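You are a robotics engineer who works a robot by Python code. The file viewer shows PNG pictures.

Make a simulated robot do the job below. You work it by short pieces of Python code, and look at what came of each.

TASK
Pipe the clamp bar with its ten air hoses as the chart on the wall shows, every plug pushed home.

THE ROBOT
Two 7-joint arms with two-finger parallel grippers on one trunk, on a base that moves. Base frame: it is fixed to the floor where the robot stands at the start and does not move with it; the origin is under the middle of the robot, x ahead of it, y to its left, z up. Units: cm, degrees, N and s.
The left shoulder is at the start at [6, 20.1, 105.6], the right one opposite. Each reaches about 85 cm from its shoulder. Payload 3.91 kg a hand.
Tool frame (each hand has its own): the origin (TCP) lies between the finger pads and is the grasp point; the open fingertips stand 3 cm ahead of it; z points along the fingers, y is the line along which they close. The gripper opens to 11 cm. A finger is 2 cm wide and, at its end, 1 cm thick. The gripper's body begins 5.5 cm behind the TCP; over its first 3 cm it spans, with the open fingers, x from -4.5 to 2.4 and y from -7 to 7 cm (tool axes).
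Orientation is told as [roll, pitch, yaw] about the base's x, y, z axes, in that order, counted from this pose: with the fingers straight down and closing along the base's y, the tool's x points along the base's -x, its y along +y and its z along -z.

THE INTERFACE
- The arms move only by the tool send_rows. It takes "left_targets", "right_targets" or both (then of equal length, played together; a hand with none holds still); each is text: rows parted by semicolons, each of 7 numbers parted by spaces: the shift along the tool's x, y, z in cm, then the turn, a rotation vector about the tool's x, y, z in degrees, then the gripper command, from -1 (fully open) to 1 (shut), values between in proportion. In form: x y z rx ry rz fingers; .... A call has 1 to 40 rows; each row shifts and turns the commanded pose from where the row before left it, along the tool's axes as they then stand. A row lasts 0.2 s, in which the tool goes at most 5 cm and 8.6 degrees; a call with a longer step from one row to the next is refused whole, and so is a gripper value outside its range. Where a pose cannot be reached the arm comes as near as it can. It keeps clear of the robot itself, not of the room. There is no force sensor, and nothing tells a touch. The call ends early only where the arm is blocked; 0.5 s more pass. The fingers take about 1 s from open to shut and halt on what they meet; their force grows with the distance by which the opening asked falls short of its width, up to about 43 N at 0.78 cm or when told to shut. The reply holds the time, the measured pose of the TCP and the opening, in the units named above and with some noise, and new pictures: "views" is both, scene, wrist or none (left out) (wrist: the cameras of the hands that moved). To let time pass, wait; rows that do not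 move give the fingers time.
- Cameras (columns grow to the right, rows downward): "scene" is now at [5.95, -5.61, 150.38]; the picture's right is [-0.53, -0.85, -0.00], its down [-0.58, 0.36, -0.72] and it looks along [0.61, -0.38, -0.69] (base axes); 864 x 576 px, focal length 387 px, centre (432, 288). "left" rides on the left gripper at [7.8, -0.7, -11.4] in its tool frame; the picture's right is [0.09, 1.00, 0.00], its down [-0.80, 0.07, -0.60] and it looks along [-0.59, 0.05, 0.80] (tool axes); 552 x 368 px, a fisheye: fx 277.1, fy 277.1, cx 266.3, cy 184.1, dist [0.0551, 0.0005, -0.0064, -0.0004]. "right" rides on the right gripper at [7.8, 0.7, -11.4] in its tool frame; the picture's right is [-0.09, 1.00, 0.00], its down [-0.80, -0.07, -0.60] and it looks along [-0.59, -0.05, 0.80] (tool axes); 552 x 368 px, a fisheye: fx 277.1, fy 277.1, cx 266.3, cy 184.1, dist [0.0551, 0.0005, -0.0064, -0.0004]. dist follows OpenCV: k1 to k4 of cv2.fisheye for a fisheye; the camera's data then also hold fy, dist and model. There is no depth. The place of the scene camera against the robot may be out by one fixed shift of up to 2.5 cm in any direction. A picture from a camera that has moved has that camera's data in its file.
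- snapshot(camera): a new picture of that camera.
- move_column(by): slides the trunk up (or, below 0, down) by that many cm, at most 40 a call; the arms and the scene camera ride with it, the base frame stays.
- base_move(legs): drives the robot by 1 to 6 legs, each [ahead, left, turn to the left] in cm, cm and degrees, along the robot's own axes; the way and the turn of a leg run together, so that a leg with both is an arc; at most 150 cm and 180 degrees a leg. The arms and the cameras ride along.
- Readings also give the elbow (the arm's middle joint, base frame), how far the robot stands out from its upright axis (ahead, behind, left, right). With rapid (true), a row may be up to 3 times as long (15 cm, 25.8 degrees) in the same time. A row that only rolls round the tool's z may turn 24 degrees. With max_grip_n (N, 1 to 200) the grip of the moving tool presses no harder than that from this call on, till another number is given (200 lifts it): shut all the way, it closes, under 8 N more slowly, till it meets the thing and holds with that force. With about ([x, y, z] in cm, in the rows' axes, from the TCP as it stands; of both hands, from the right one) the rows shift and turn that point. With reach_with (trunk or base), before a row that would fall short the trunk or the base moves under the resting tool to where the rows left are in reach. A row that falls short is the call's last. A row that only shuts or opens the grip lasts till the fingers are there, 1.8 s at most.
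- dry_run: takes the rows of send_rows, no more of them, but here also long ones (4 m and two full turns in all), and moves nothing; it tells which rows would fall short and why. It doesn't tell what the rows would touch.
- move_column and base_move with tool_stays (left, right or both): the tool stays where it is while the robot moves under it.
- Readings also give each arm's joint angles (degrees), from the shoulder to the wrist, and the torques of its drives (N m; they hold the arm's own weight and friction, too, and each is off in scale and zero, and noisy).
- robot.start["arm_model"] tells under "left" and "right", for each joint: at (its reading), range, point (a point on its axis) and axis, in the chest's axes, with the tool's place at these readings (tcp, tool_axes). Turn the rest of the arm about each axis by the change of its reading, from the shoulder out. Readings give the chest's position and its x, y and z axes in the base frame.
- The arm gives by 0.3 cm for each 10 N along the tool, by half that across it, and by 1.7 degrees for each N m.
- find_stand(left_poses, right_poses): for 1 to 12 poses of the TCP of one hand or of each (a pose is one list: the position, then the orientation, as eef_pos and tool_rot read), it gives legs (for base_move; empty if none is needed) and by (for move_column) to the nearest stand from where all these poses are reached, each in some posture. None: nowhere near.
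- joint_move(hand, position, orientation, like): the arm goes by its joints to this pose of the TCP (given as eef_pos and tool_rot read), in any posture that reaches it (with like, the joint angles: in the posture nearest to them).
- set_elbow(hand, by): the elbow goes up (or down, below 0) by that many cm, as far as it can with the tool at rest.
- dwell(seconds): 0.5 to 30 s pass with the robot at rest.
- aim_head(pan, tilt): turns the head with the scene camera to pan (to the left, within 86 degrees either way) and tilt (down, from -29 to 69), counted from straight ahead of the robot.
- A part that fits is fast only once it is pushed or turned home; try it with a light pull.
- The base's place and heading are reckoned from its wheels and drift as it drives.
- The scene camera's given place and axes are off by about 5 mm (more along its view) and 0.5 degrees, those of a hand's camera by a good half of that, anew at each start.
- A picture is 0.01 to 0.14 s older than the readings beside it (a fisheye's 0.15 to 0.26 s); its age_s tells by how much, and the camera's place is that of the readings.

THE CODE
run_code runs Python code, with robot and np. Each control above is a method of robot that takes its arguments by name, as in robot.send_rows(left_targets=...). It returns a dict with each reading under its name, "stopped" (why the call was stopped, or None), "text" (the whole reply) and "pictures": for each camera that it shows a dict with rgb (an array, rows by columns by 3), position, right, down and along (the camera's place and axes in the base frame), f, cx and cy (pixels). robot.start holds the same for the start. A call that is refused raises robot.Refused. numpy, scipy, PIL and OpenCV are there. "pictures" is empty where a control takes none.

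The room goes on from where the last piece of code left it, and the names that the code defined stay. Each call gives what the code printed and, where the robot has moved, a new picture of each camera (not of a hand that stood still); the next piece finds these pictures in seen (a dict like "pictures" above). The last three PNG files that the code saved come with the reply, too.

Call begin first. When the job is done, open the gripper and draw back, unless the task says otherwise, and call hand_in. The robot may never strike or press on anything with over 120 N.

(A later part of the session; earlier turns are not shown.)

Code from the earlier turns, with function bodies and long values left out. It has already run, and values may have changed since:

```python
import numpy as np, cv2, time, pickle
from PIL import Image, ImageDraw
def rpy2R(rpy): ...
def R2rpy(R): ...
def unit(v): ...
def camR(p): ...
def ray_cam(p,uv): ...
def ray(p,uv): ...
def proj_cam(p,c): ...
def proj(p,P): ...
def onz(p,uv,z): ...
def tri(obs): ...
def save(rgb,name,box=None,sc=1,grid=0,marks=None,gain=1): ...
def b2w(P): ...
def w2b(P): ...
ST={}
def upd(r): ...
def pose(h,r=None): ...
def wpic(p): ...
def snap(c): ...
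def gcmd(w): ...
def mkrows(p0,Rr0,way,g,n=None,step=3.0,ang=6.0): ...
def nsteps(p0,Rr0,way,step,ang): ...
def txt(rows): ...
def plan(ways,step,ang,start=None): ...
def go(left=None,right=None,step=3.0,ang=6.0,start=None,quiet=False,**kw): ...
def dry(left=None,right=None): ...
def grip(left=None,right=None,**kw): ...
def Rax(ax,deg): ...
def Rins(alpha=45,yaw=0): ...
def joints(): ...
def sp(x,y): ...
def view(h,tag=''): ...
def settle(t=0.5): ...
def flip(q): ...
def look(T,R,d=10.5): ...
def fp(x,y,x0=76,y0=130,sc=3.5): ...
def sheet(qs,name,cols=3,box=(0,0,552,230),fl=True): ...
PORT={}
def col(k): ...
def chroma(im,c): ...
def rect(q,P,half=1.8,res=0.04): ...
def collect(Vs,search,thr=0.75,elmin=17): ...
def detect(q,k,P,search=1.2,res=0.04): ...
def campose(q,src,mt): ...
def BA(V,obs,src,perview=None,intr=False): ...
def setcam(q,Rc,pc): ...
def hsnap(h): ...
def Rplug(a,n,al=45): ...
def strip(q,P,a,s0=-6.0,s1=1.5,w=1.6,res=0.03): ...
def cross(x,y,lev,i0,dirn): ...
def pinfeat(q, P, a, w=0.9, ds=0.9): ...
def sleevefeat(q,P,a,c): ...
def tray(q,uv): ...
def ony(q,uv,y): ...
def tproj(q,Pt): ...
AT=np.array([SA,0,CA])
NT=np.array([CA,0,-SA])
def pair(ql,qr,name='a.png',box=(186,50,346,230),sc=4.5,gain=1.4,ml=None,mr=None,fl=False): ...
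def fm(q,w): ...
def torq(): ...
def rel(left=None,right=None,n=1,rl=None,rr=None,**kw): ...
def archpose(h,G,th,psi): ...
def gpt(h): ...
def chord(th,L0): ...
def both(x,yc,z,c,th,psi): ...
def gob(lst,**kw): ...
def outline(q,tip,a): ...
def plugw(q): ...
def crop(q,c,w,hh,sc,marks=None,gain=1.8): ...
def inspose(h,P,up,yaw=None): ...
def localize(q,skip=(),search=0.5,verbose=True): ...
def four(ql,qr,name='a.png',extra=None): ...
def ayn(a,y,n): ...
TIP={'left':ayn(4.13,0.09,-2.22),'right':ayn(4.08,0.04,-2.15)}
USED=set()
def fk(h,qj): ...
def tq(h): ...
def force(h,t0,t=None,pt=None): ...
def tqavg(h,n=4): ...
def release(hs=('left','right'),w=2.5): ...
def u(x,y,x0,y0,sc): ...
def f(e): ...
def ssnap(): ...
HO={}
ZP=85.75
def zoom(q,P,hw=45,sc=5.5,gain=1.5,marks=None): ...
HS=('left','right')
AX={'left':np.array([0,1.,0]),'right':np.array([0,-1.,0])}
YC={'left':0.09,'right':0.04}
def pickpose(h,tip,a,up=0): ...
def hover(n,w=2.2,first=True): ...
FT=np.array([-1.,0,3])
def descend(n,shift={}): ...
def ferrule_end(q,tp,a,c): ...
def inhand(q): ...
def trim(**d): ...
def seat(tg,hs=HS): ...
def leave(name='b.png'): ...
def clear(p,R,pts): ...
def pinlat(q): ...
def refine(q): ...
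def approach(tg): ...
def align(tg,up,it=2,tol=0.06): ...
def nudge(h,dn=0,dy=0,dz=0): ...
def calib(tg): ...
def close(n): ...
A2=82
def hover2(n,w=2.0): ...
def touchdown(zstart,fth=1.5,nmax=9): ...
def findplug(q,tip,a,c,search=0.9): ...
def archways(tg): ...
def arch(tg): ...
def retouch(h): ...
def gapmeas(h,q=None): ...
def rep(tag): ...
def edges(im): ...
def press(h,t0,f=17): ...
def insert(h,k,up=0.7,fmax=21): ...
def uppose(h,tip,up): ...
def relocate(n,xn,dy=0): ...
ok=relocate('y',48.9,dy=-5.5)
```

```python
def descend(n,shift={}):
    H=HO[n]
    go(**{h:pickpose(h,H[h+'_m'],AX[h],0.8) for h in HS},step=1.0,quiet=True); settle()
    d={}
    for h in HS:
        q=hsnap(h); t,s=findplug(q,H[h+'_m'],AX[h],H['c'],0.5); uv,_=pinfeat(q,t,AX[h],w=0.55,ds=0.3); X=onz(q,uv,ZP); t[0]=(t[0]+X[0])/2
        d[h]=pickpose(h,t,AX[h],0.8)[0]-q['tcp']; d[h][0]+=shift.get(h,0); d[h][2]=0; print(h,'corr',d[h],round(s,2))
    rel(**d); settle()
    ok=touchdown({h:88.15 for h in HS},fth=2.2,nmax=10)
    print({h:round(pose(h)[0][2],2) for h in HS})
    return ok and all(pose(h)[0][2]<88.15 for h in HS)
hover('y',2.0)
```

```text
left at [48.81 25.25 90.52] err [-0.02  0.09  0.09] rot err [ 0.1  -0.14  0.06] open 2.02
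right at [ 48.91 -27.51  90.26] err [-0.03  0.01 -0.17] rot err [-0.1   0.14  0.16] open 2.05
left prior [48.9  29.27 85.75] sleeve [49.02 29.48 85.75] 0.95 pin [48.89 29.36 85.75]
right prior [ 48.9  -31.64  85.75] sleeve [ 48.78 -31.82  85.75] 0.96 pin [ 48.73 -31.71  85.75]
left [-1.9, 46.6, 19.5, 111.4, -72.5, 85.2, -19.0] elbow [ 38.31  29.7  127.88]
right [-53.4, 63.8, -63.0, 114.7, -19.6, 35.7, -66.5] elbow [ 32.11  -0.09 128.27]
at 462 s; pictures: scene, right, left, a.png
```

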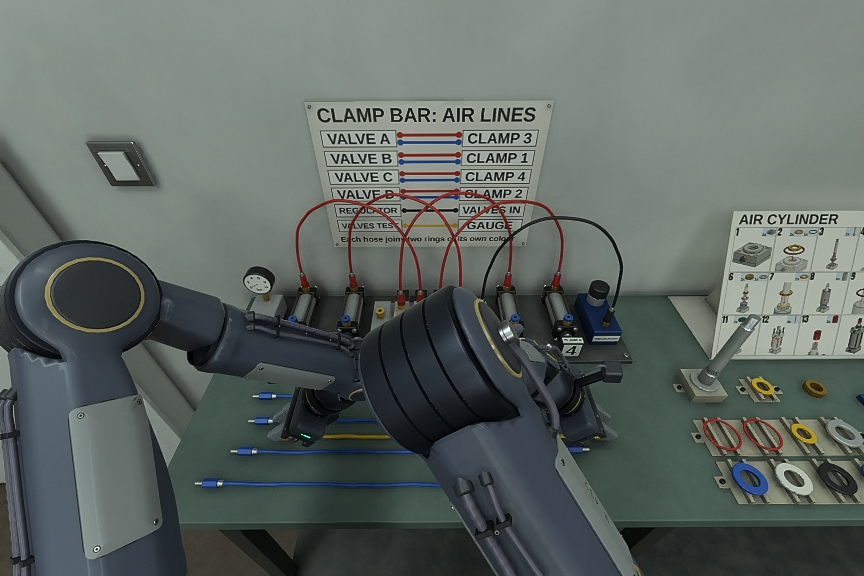

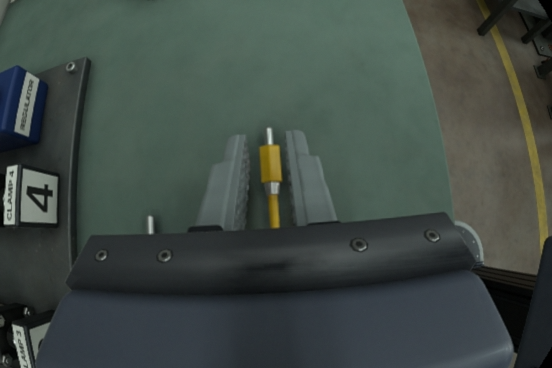

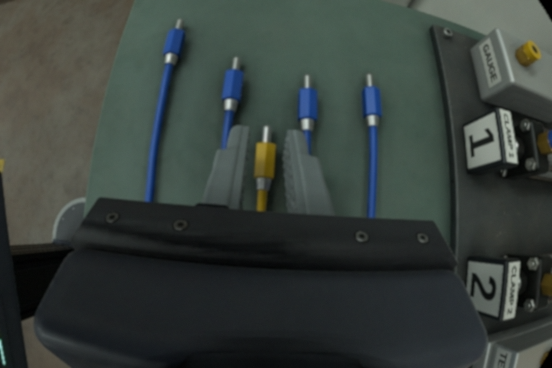

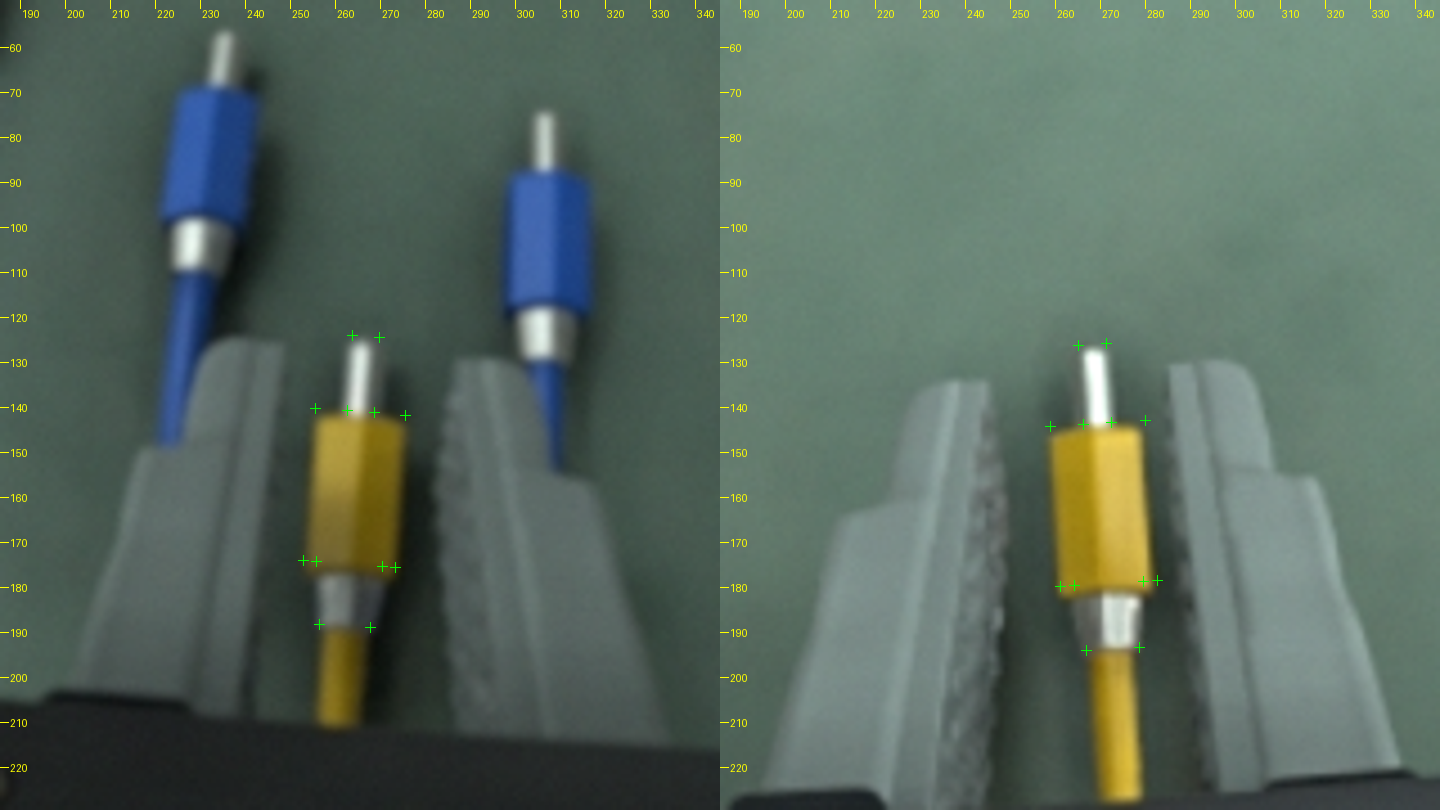

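```python
r=upd(robot.set_elbow(hand='right',by=6)); print(r['stopped']); joints(); print(pose('right')[0])
TG={'left':'G','right':'T'}; YAW={'left':-12,'right':22}
if descend('y') and close('y'):
    ws=archways(TG)
    print(dry(**{h:ws[h]+[inspose(h,PORT[TG[h]],2.5),inspose(h,PORT[TG[h]],-3)] for h in HS}))
```

```text
None
left [-1.9, 46.7, 19.5, 111.4, -72.6, 85.2, -19.0] elbow [ 38.31  29.57 127.78]
right [-43.3, 51.8, -46.7, 114.7, -44.9, 44.3, -45.2] elbow [ 33.12  -8.44 131.94]
[ 48.92 -27.56  90.31]
left corr [-0.15 -0.05  0.  ] 0.97
right corr [ 0.04 -0.09  0.  ] 0.98
left touch 2.3 z 87.78
right touch 4.1 z 87.8
{'left': np.float64(87.81), 'right': np.float64(87.94)}
open (1.32, 1.35)
left a 3.98 len 4.541 3.692 tc 0.06 n -2.24
right a 4.01 len 4.482 3.707 tc -0.06 n -2.17
every row is in reach
at 472 s; pictures: scene, right, left, a.png
```

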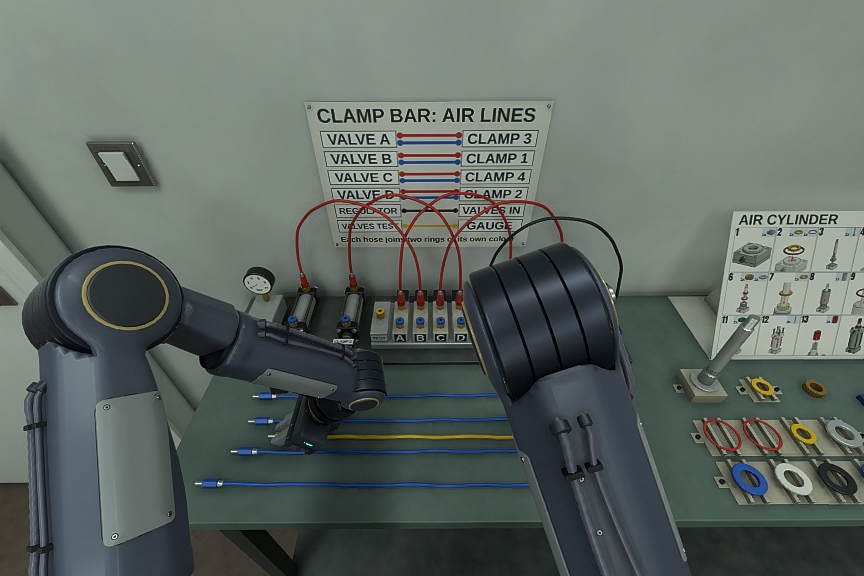

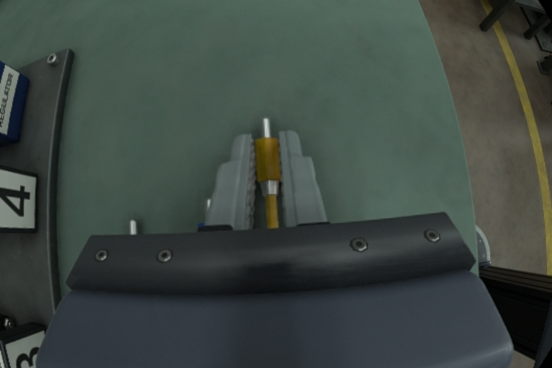

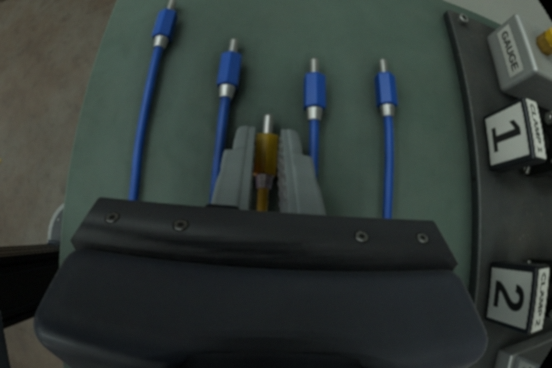

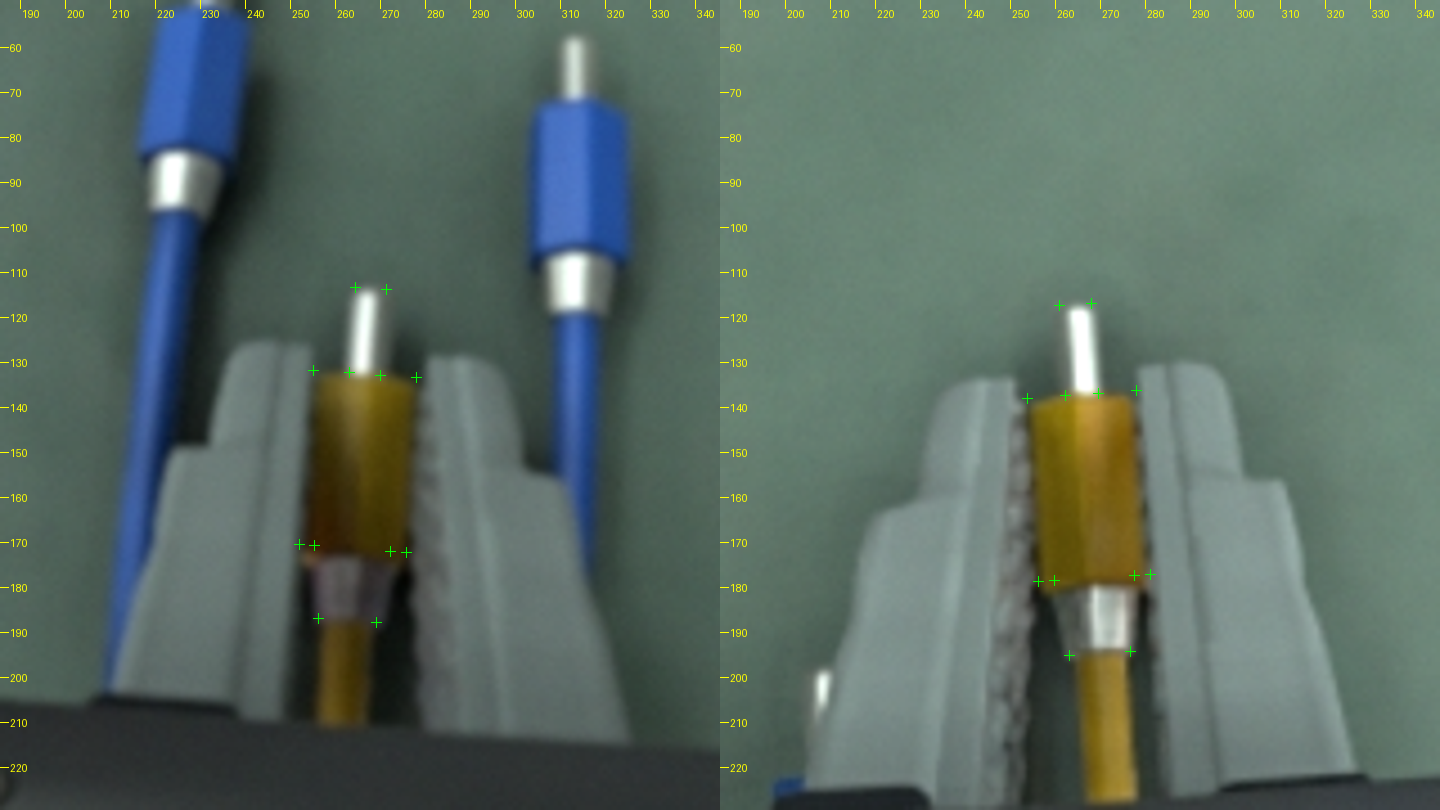

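```python
def regrip(n,target=4.17):
    hs=[h for h in HS if TIP[h]@AT<4.06]
    if not hs: return True
    grip(**{h:2.0 for h in hs}); rel(**{h:-AX[h]*(target-TIP[h]@AT)+[0,0,0.03] for h in hs}); settle(); return close(n)
if regrip('y'): arch(TG)
```

```text
open (1.36, 1.32)
left a 4.24 len 4.548 3.707 tc 0.06 n -2.21
right a 4.17 len 4.476 3.691 tc -0.07 n -2.20
left at [ 58.87  37.78 100.39] err [ 0.04 -0.01 -0.05] rot err [ 0.07 -0.32 -0.56] open 1.36
right at [ 58.74  10.78 100.27] err [-0.24  0.16 -0.1 ] rot err [-0.09 -0.15  0.56] open 1.32
left [40.9, 14.3, 19.0, 110.9, 29.1, 14.1, -70.8] elbow [ 19.82  38.43 134.4 ]
right [-67.0, 46.7, -39.2, 104.2, -1.9, 4.6, 17.6] elbow [ 23.71  -4.51 135.08]
open 1.36 1.32
at 484 s; pictures: scene, right, left, a.png
```

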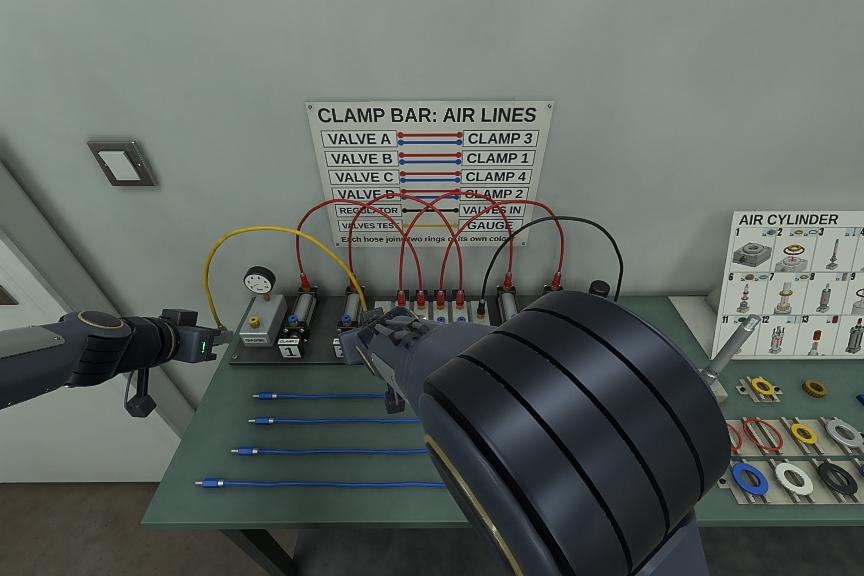

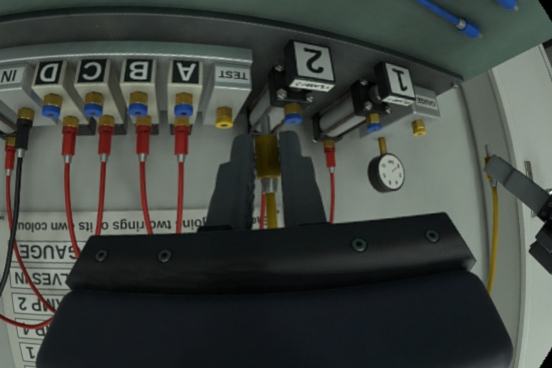

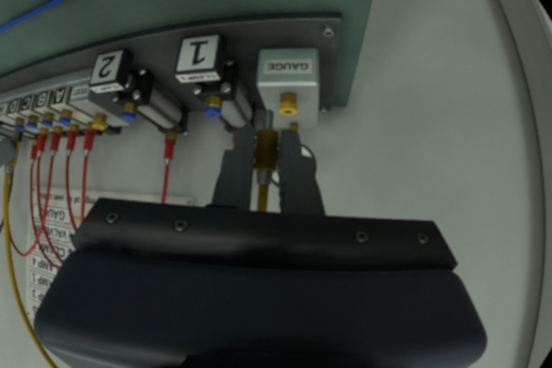

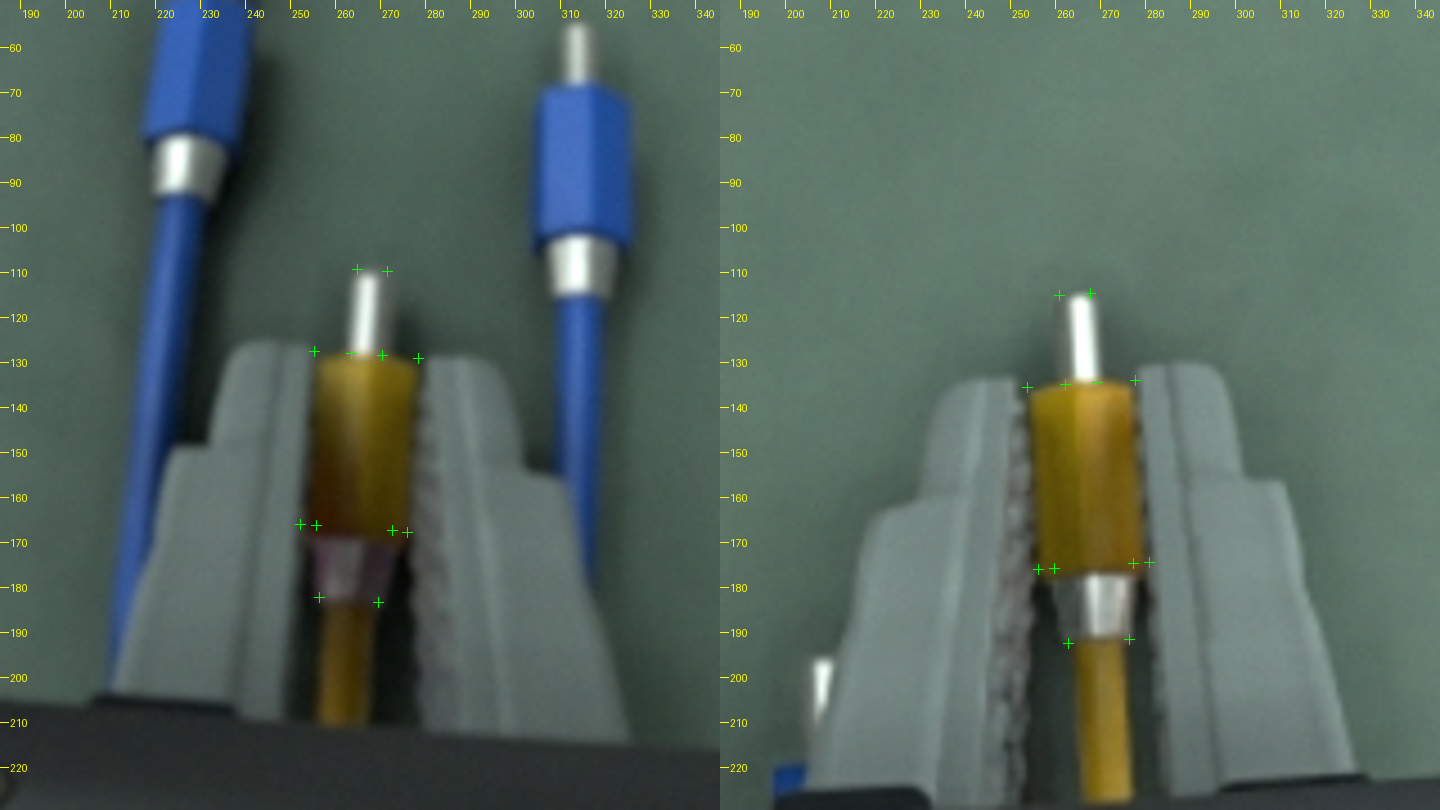

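```python
_gm=gapmeas
def gapmeas(h,q=None):
    q=q or hsnap(h); tp,a=plugw(q); im,S,T,t=strip(q,tp,a,-4.4,2.0,0.3,0.02); c=col(TG[h])
    g=im.min(2).mean(1); j=int(np.argmin(abs(S+4.15))); sl=cross(S,g,(g[j]+g[j+30:j+40].mean())/2,j,1)
    yb=((im[...,0]+im[...,1])/2-im[...,2]).mean(1) if c!='r' else (im[...,1]-im[...,2]).mean(1)
    i=int(np.argmin(abs(S-0.35))); i=i-15+int(np.argmax(yb[i-15:i+25]))
    if c=='y': e=cross(S,yb,yb[i]*0.5,i,1)
    elif c=='b': e=cross(S,yb,(yb[i]+yb[i-45:i].min())/2,i,-1)
    else: e=cross(S,yb,yb[i]*0.5,i,-1)
    return round(float(e-sl),3),q
Q=approach(TG)
```

```text
left loc [ 0.09 -0.08 -0.07 -0.02  0.01  0.02] {'G': 0.1, '1b': 0.1}
left pin lateral 0.020 score 20.9
right loc [ 0.04 -0.03 -0.05 -0.02 -0.02 -0.07] {'2b': 0.0, 'T': 0.1, 'Cb': 0.0, 'Bb': 0.0, 'Ab': 0.1}
right pin lateral -0.010 score 19.3
left loc [ 0.06 -0.13 -0.05 -0.01  0.01 -0.01] {'G': 0.0, '1b': 0.0}
right loc [-0.2  -0.02  0.04 -0.02 -0.   -0.04] {'2b': 0.1, 'T': 0.2, 'Cb': 0.1, 'Bb': 0.1, 'Ab': 0.1}
left tip off [ 0.01 -0.06  0.03] axis [ 0.19 -0.06]
right tip off [-0.04 -0.03 -0.01] axis [-0.1   0.25]
left tip off [ 0.01 -0.06  0.02] axis [ 0.19 -0.05]
right tip off [-0.03 -0.03 -0.  ] axis [-0.1   0.25]
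{'left': (np.float64(0.009999999999999343), 28.50101888179779), 'right': (np.float64(0.009999999999999343), 9.983012825250626)}
left [26.9, 30.0, 8.6, 93.7, 20.4, 13.5, -59.4] elbow [ 29.01  39.73 130.66]
right [-44.6, 57.2, -26.5, 80.6, -3.6, 10.0, 10.6] elbow [ 34.16  -5.58 129.79]
at 489 s; pictures: scene, right, left, a.png
```

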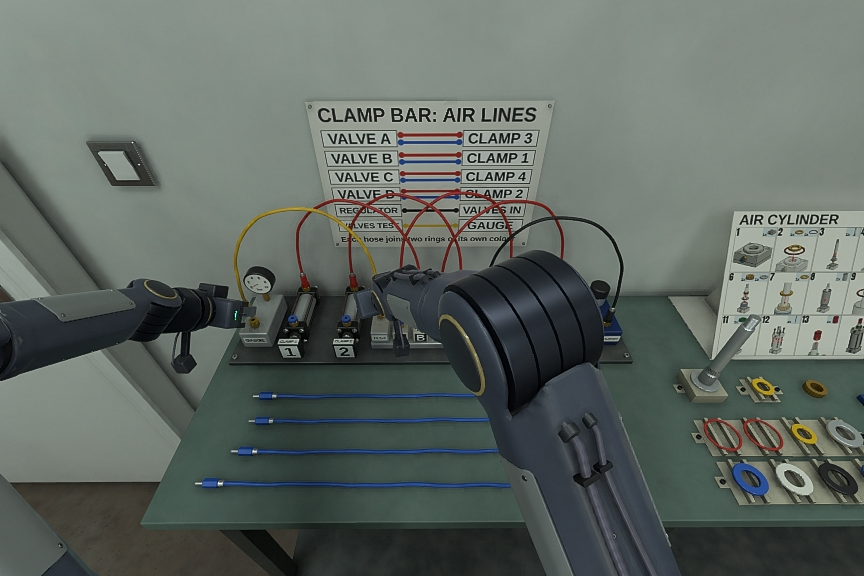

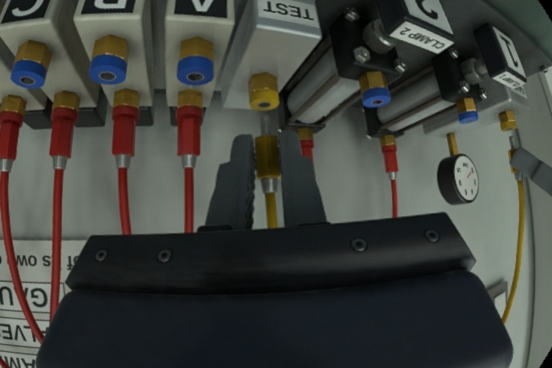

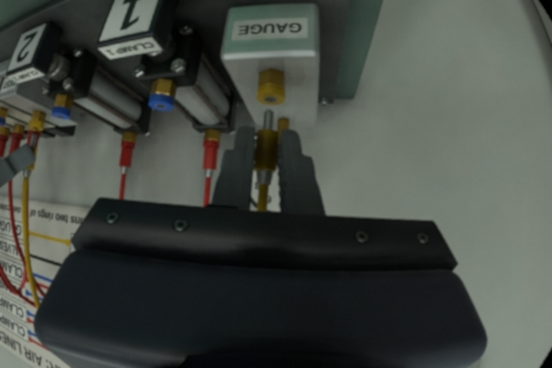

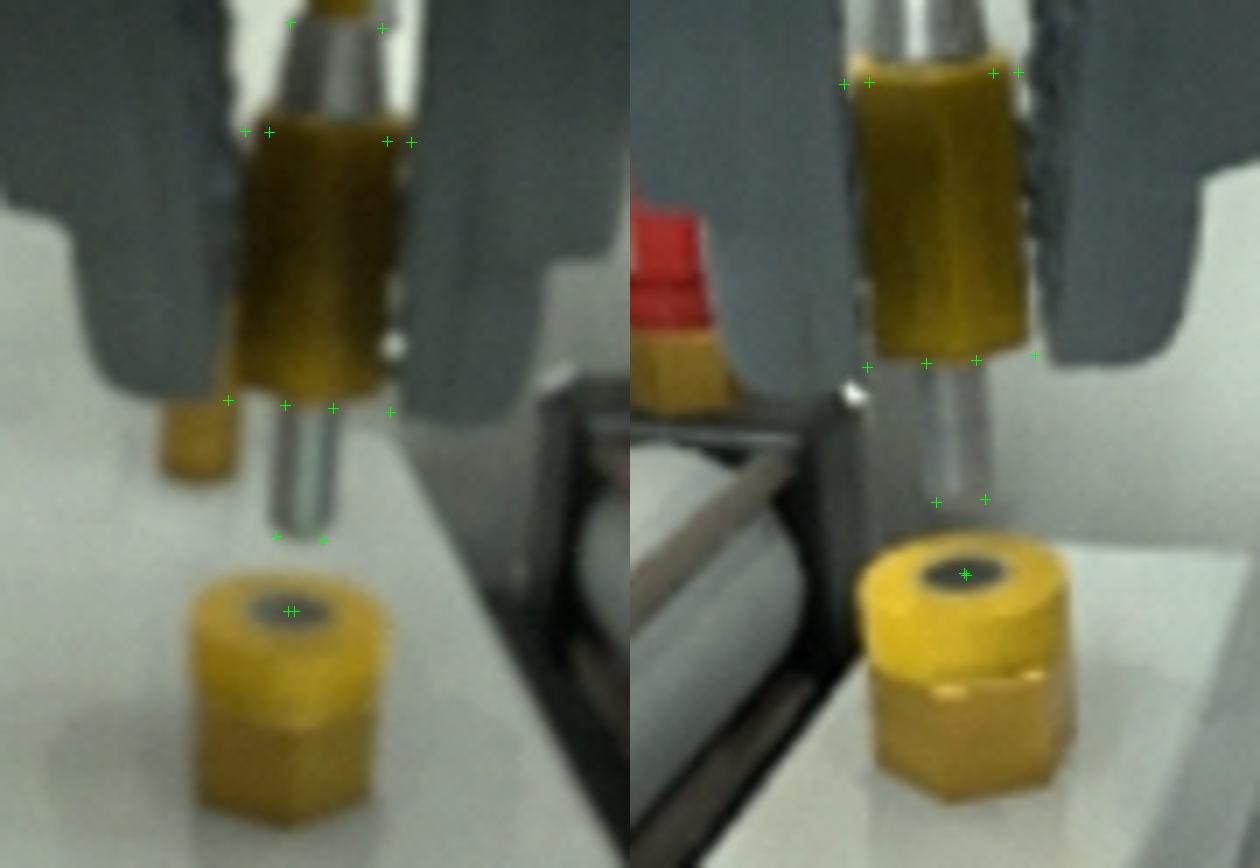

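```python
res=seat(TG)
if all(res.values()): calib(TG)
```

```text
left final push 18 N len 4.448 -> rest 2.0 N len 4.457
left G push 21 N depth 1.61 len 4.443; pull -3.8 N len 4.462 lat [-0.68 -1.15] OK
0.5:0.62/-1 0.8:0.77/-1 1.0:1.07/1 1.2:1.19/3 1.5:1.24/5 1.8:1.52/4 2.0:1.62/6 2.2:1.66/10 2.5:1.99/9 2.8:2.27/10 3.0:2.28/15 3.2:2.29/20 3.5:2.30/22 2.4:2.28/3 2.3:2.27/1 2.1:2.26/-1 2.0:2.26/-4
right final push 17 N len 4.489 -> rest 1.8 N len 4.504
right T push 23 N depth 1.41 len 4.479; pull -6.9 N len 4.503 lat [-3.84 -3.36] OK
0.5:0.54/-0 0.8:0.72/0 1.0:0.99/1 1.2:1.24/3 1.5:1.20/6 1.8:1.62/5 2.0:1.54/7 2.2:1.70/11 2.5:2.01/10 2.8:2.06/13 3.0:2.07/16 3.2:2.09/21 3.5:2.10/23 2.3:2.06/2 2.2:2.05/1 2.0:2.20/-1 1.9:2.19/-5
no ports
left port in tool a,y,n [ 2.74 -0.07 -2.25] model tip [ 4.24  0.09 -2.21]
right loc [ 0.1  -0.02 -0.04  0.05  0.   -0.02] {'Cb': 0.0, 'Bb': 0.1, 'Ab': 0.1}
right port in tool a,y,n [ 2.72  0.04 -2.2 ] model tip [ 4.17  0.03 -2.2 ]
at 514 s; pictures: scene, right, left, a.png
```

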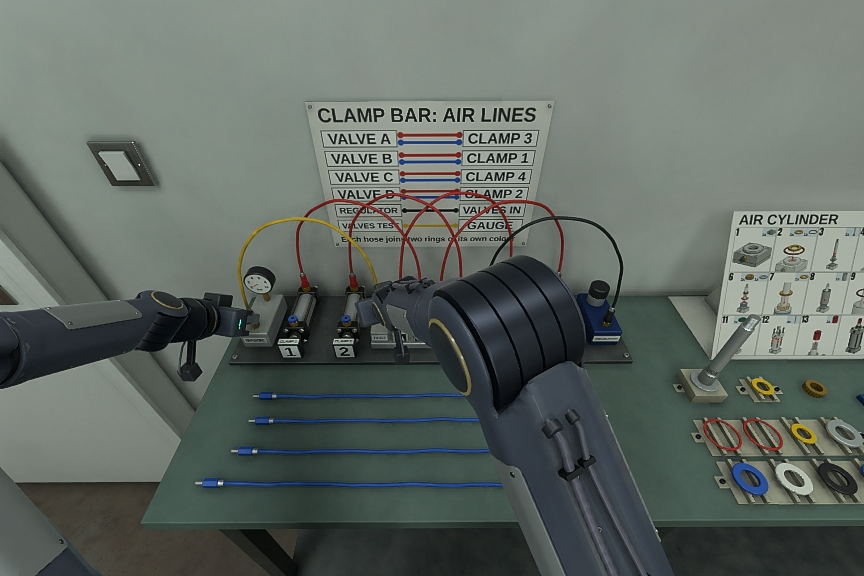

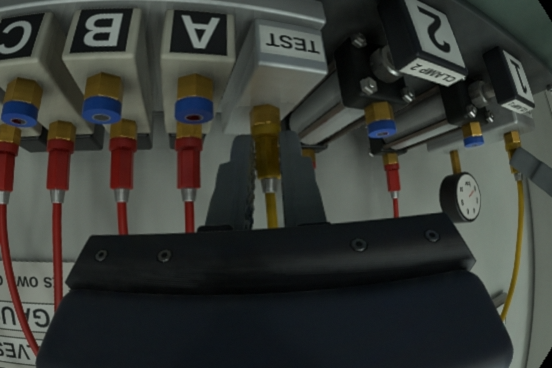

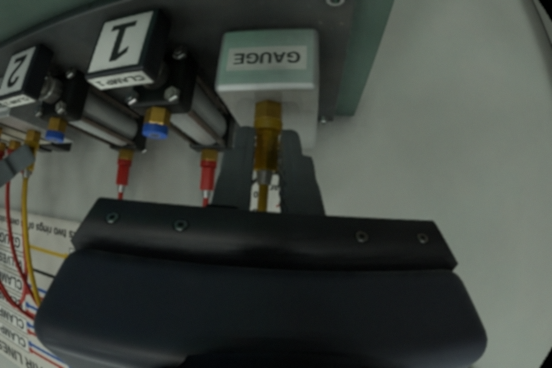

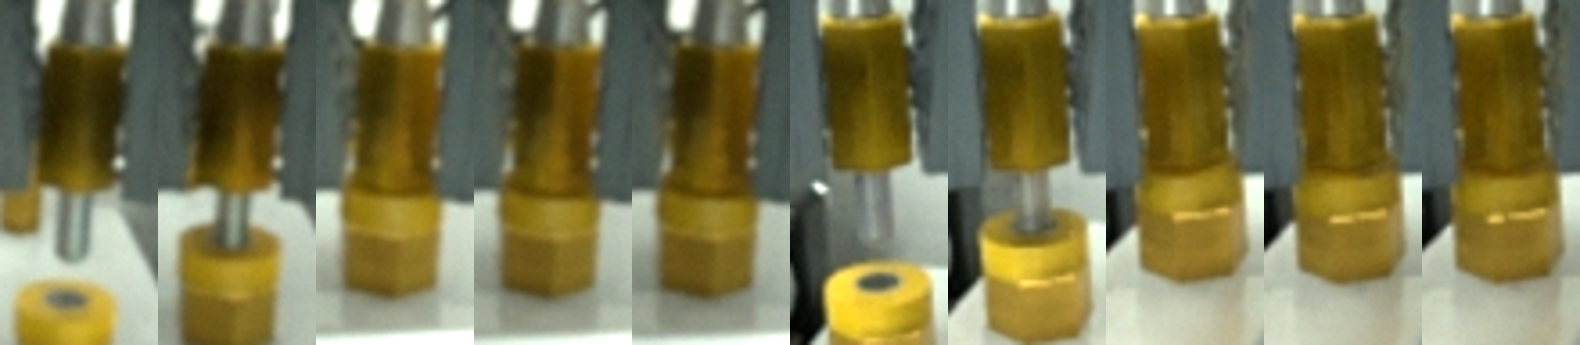

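```python
leave(); grip(left=11,right=11)
CH=[]
for yl,yr in((29,-1.5),(21,-9),(5,-24)):
    go(left=([62,yl,97.5],Rins(48,0)),right=([62,yr,97.5],Rins(48,0)),quiet=True); settle()
    CH+= [hsnap('left'),hsnap('right')]
def seatlen(q,k):
    c=col(k); tp=PORT[k]+[0,0,-1.42]; a=np.array([0,0,-1.]); uv=proj(q,tp-2*a)
    if not (150<uv[0]<385 and 40<uv[1]<200): return None
    im,S,T,t=strip(q,tp,a,-4.6,1.6,0.9,0.02); m=abs(T)<0.28
    g=im.min(2)[:,m].mean(1); j=int(np.argmin(abs(S+4.2))); sl=cross(S,g,(g[j]+g[j+35:j+50].mean())/2,j,1)
    yb=(((im[...,0]+im[...,1])/2-im[...,2]) if c!='r' else (im[...,1]-im[...,2]))[:,m].mean(1)
    i=int(np.argmin(abs(S-0.05))); i=i-15+int(np.argmax(yb[i-15:i+25]))
    e=cross(S,yb,(yb[i]+yb[i-45:i].min())/2,i,-1)
    el=np.degrees(np.arcsin(unit(q['position']-PORT[k])[2]))
    return e-sl,el,im
ims=[]
for k in ['1r','2r','Ar','Br','Cr','Dr','I','3r','4r','R']:
    o=[(q['cam'],seatlen(q,k)) for q in CH]; o=[(c,x) for c,x in o if x]
    print(k,[(c[0],round(x[0],2),round(x[1])) for c,x in o])
    if o: ims.append(o[-1][1][2])
save(np.hstack(ims),'a.png',sc=1.7,gain=1.7)
sheet(CH,'c.png',cols=2)
```

```text
1r [('l', np.float64(3.23), 12), ('l', np.float64(3.1), 12)]
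2r [('l', np.float64(3.19), 12), ('l', np.float64(3.11), 12), ('l', np.float64(3.85), 12)]
Ar [('r', np.float64(3.24), 14), ('l', np.float64(3.22), 15)]
Br [('r', np.float64(3.16), 14), ('l', np.float64(3.13), 15)]
Cr [('r', np.float64(3.05), 15), ('r', np.float64(3.17), 13), ('l', np.float64(3.12), 15)]
Dr [('r', np.float64(3.17), 14), ('r', np.float64(3.14), 14), ('l', np.float64(3.29), 14)]
I [('r', np.float64(3.12), 15), ('r', np.float64(3.17), 15)]
3r [('r', np.float64(4.41), 11), ('r', np.float64(3.15), 11), ('r', np.float64(3.12), 11)]
4r [('r', np.float64(3.16), 11)]
R []
at 531 s; pictures: scene, right, left, b.png, a.png, c.png
```

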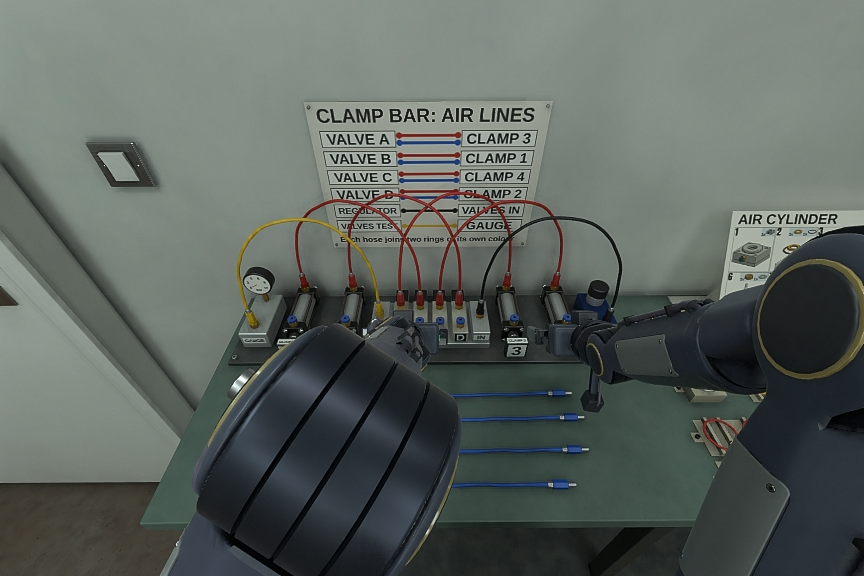

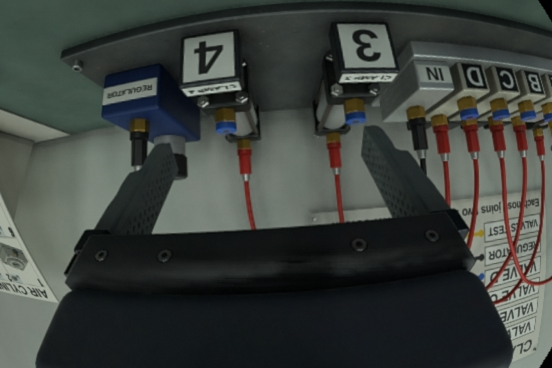

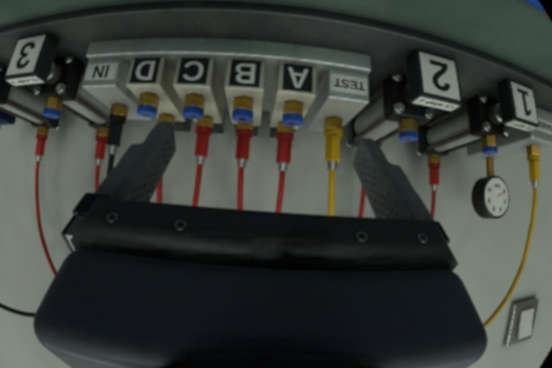

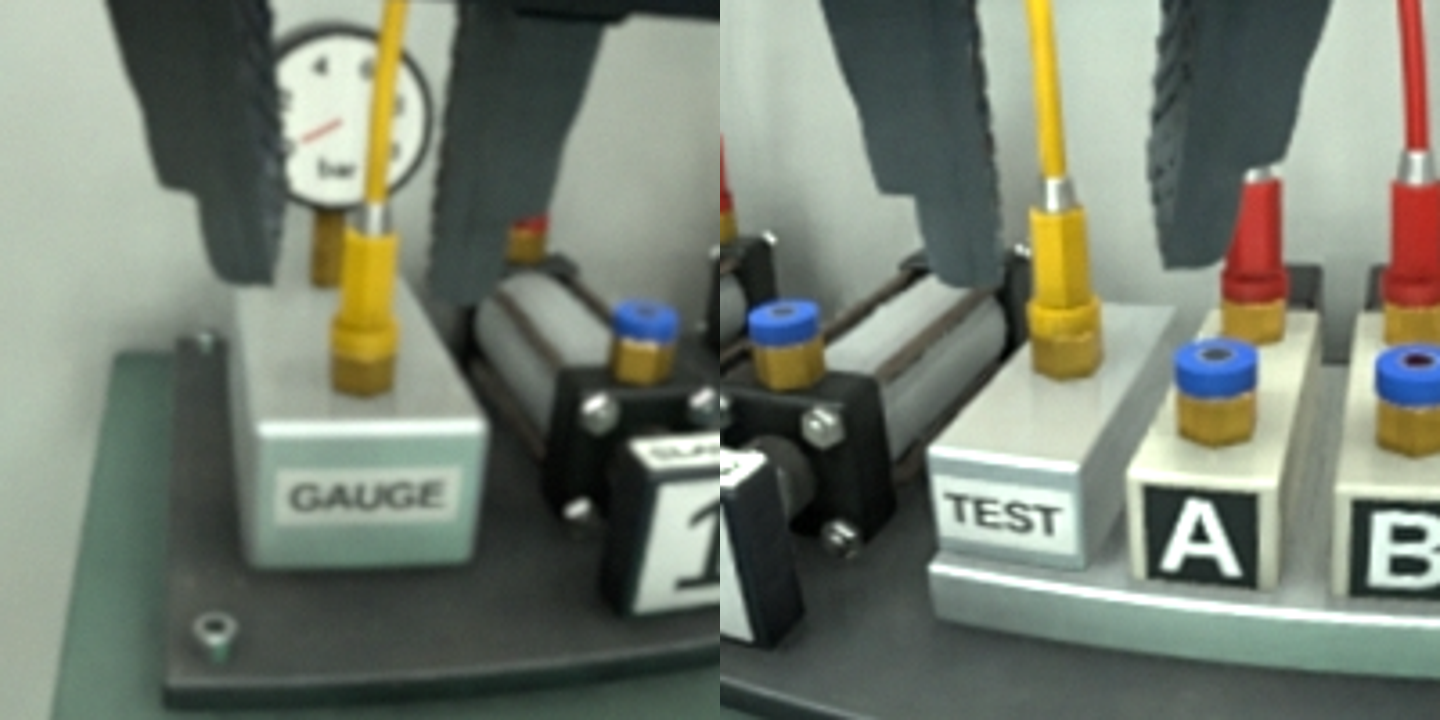

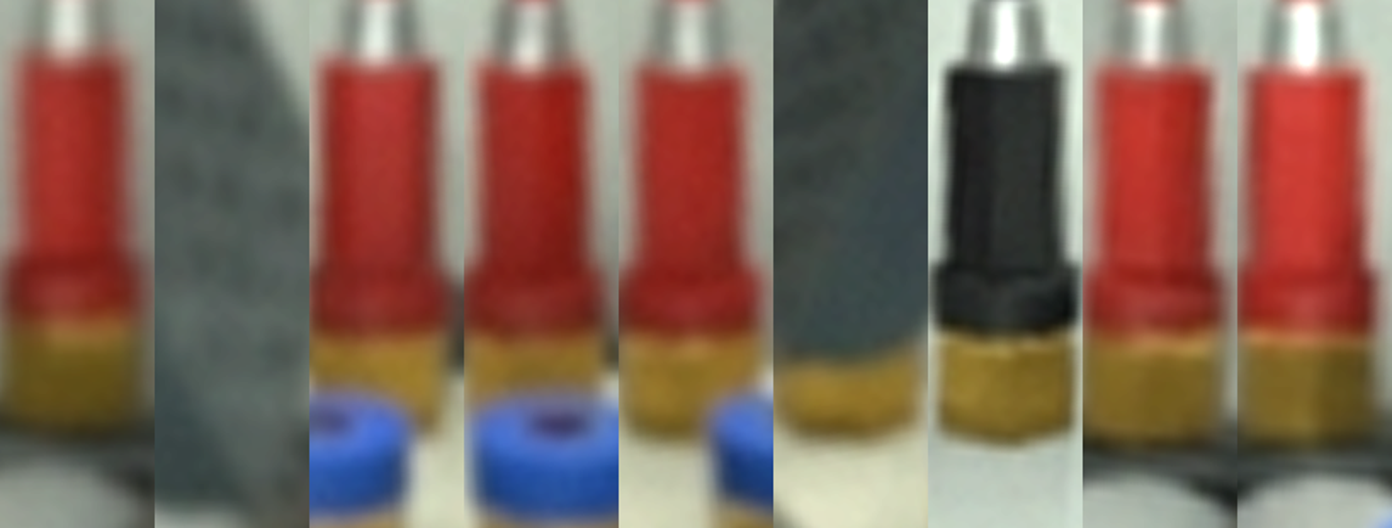

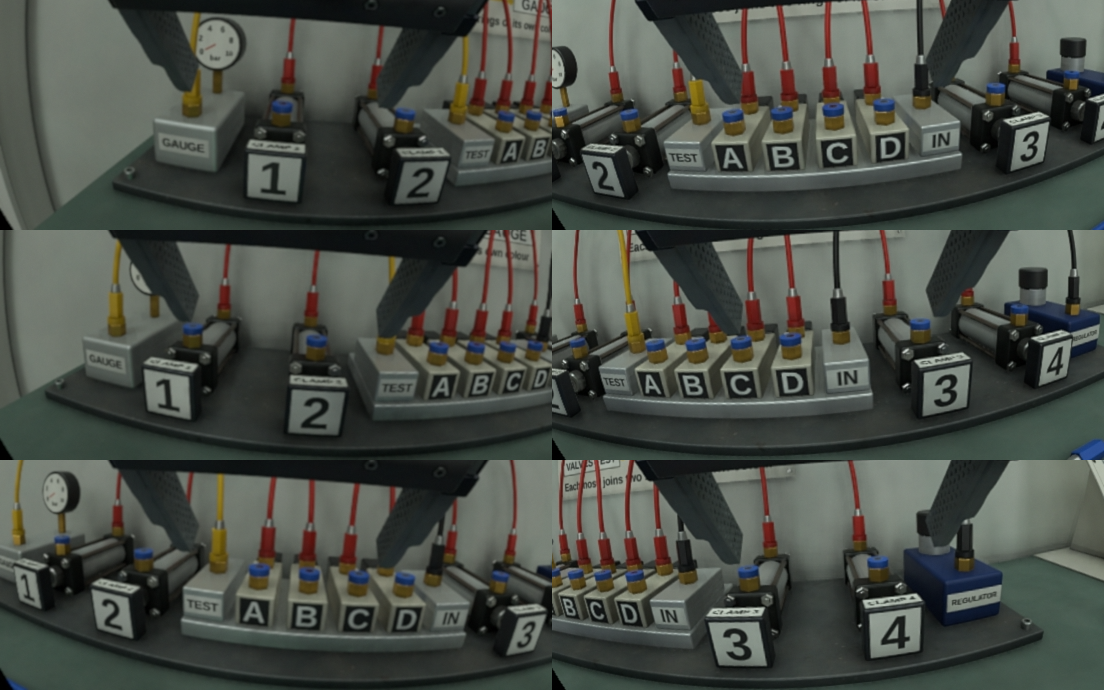

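```python
go(right=([54,-26,104],Rins(35,10)),quiet=True)
grip(left=2.0,right=2.0)
h='left'; TIP[h]=ayn(4.2,0.09,-2.2); TG={'left':'Ar'}
p,R=inspose(h,PORT['Ar'],-1.42,-12)
go(left=[(p+9*(R@NT)+[0,0,5],R),(p+3.5*(R@NT)+[0,0,2],R)],step=1.5); settle()
q=localize(hsnap(h),USED,search=0.6); d=p+3.5*(R@NT)+[0,0,2]-q['tcp']; print(d); joints()
tp=PORT['Ar']+[0,0,-1.42]
Image.fromarray(crop(q,(267,125),110,85,5,outline(q,tp,np.array([0,0,-1.])))).save('a.png')
```

```text
left at [70.33  8.43 97.  ] err [0.09 0.15 0.  ] rot err [0.04 0.2  0.5 ] open 2.0
left loc [-0.05 -0.06 -0.1   0.03  0.04 -0.01] {'2b': 0.0, 'Bb': 0.1, 'Ab': 0.1}
[ 0.01 -0.07  0.08]
left [-35.5, 45.8, -27.7, 95.3, -33.9, 3.3, 35.9] elbow [ 33.38  17.11 132.83]
right [7.9, 3.0, -0.5, 117.8, -14.2, 23.8, -13.5] elbow [ 15.78 -29.7  137.24]
at 536 s; pictures: scene, right, left, a.png
```

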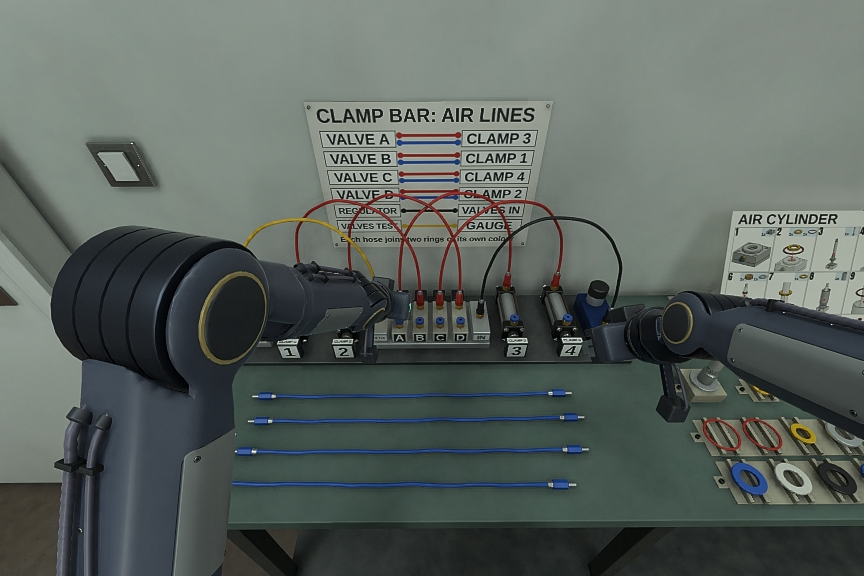

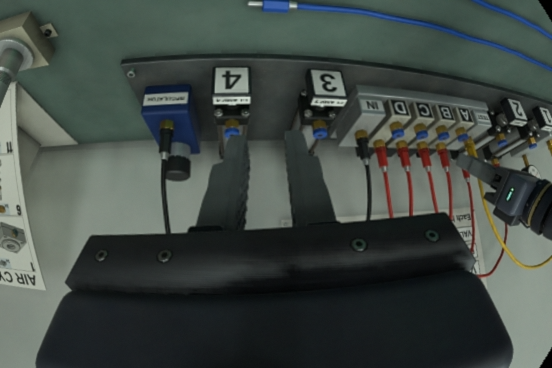

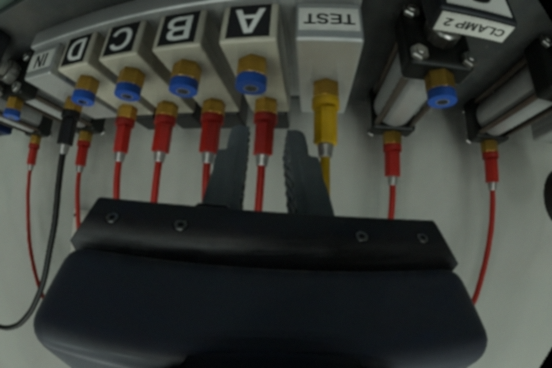

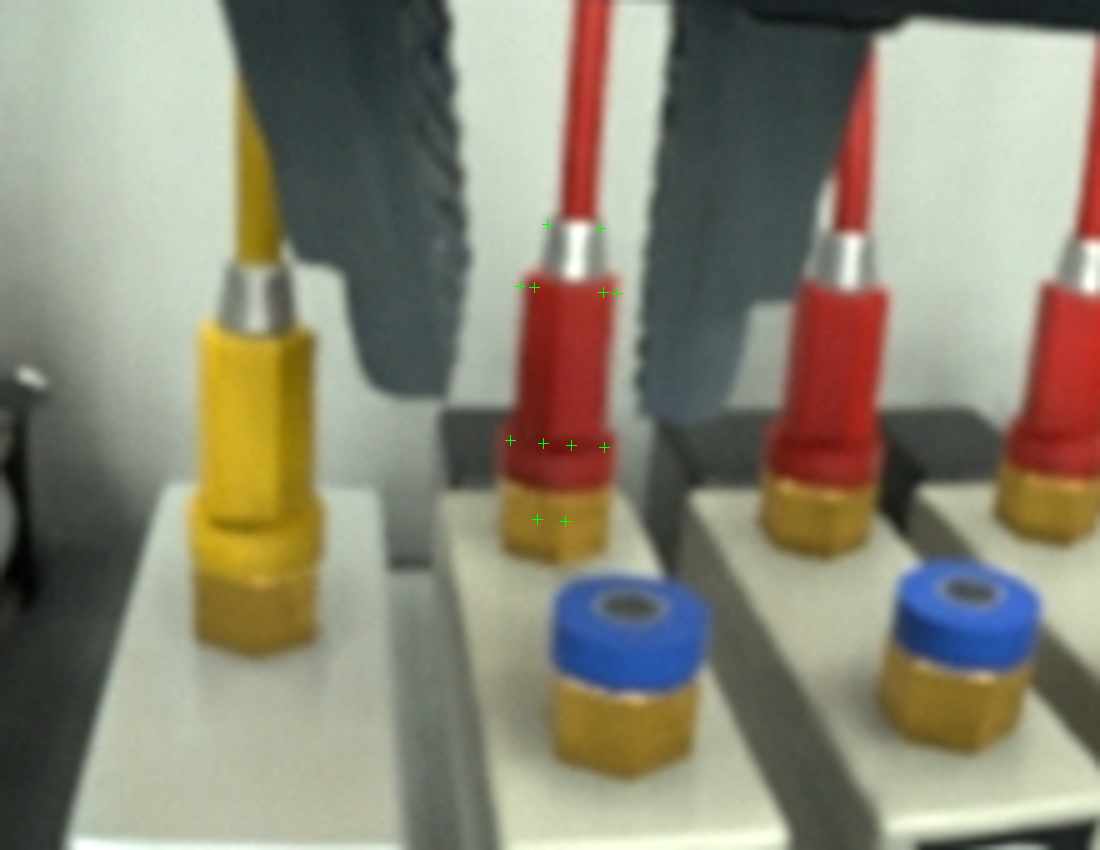

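```python
t0=tq('left')
rel(left=d-2.0*(R@NT)+[0,0,-1.5],n=3); print(force('left',t0))
rel(left=-1.5*(R@NT)+[0,0,-0.45],n=3); settle(); print(force('left',t0))
t0=tq('left'); g0,q0=gapmeas('left')
print(grip(left=0)); settle(); g1,q1=gapmeas('left'); print(g0,g1,force('left',t0))
press('left',t0,19); g2,q2=gapmeas('left')
grip(left=2.0); settle(); g3,q3=gapmeas('left'); print(g2,g3)
Image.fromarray(np.hstack([crop(q,(267,140),26,52,6,gain=2.2) for q in(q0,q1,q2,q3)])).save('a.png')
```

```text
[ 2.03 -0.55 -1.67]
[ 3.52 -0.33 -3.66]
(1.33, 2.01)
3.324 3.334 [-0.77  0.33  0.68]
left final push 18 N len 3.231 -> rest 5.4 N len 3.240
3.238 3.229
at 545 s; pictures: scene, left, a.png
```

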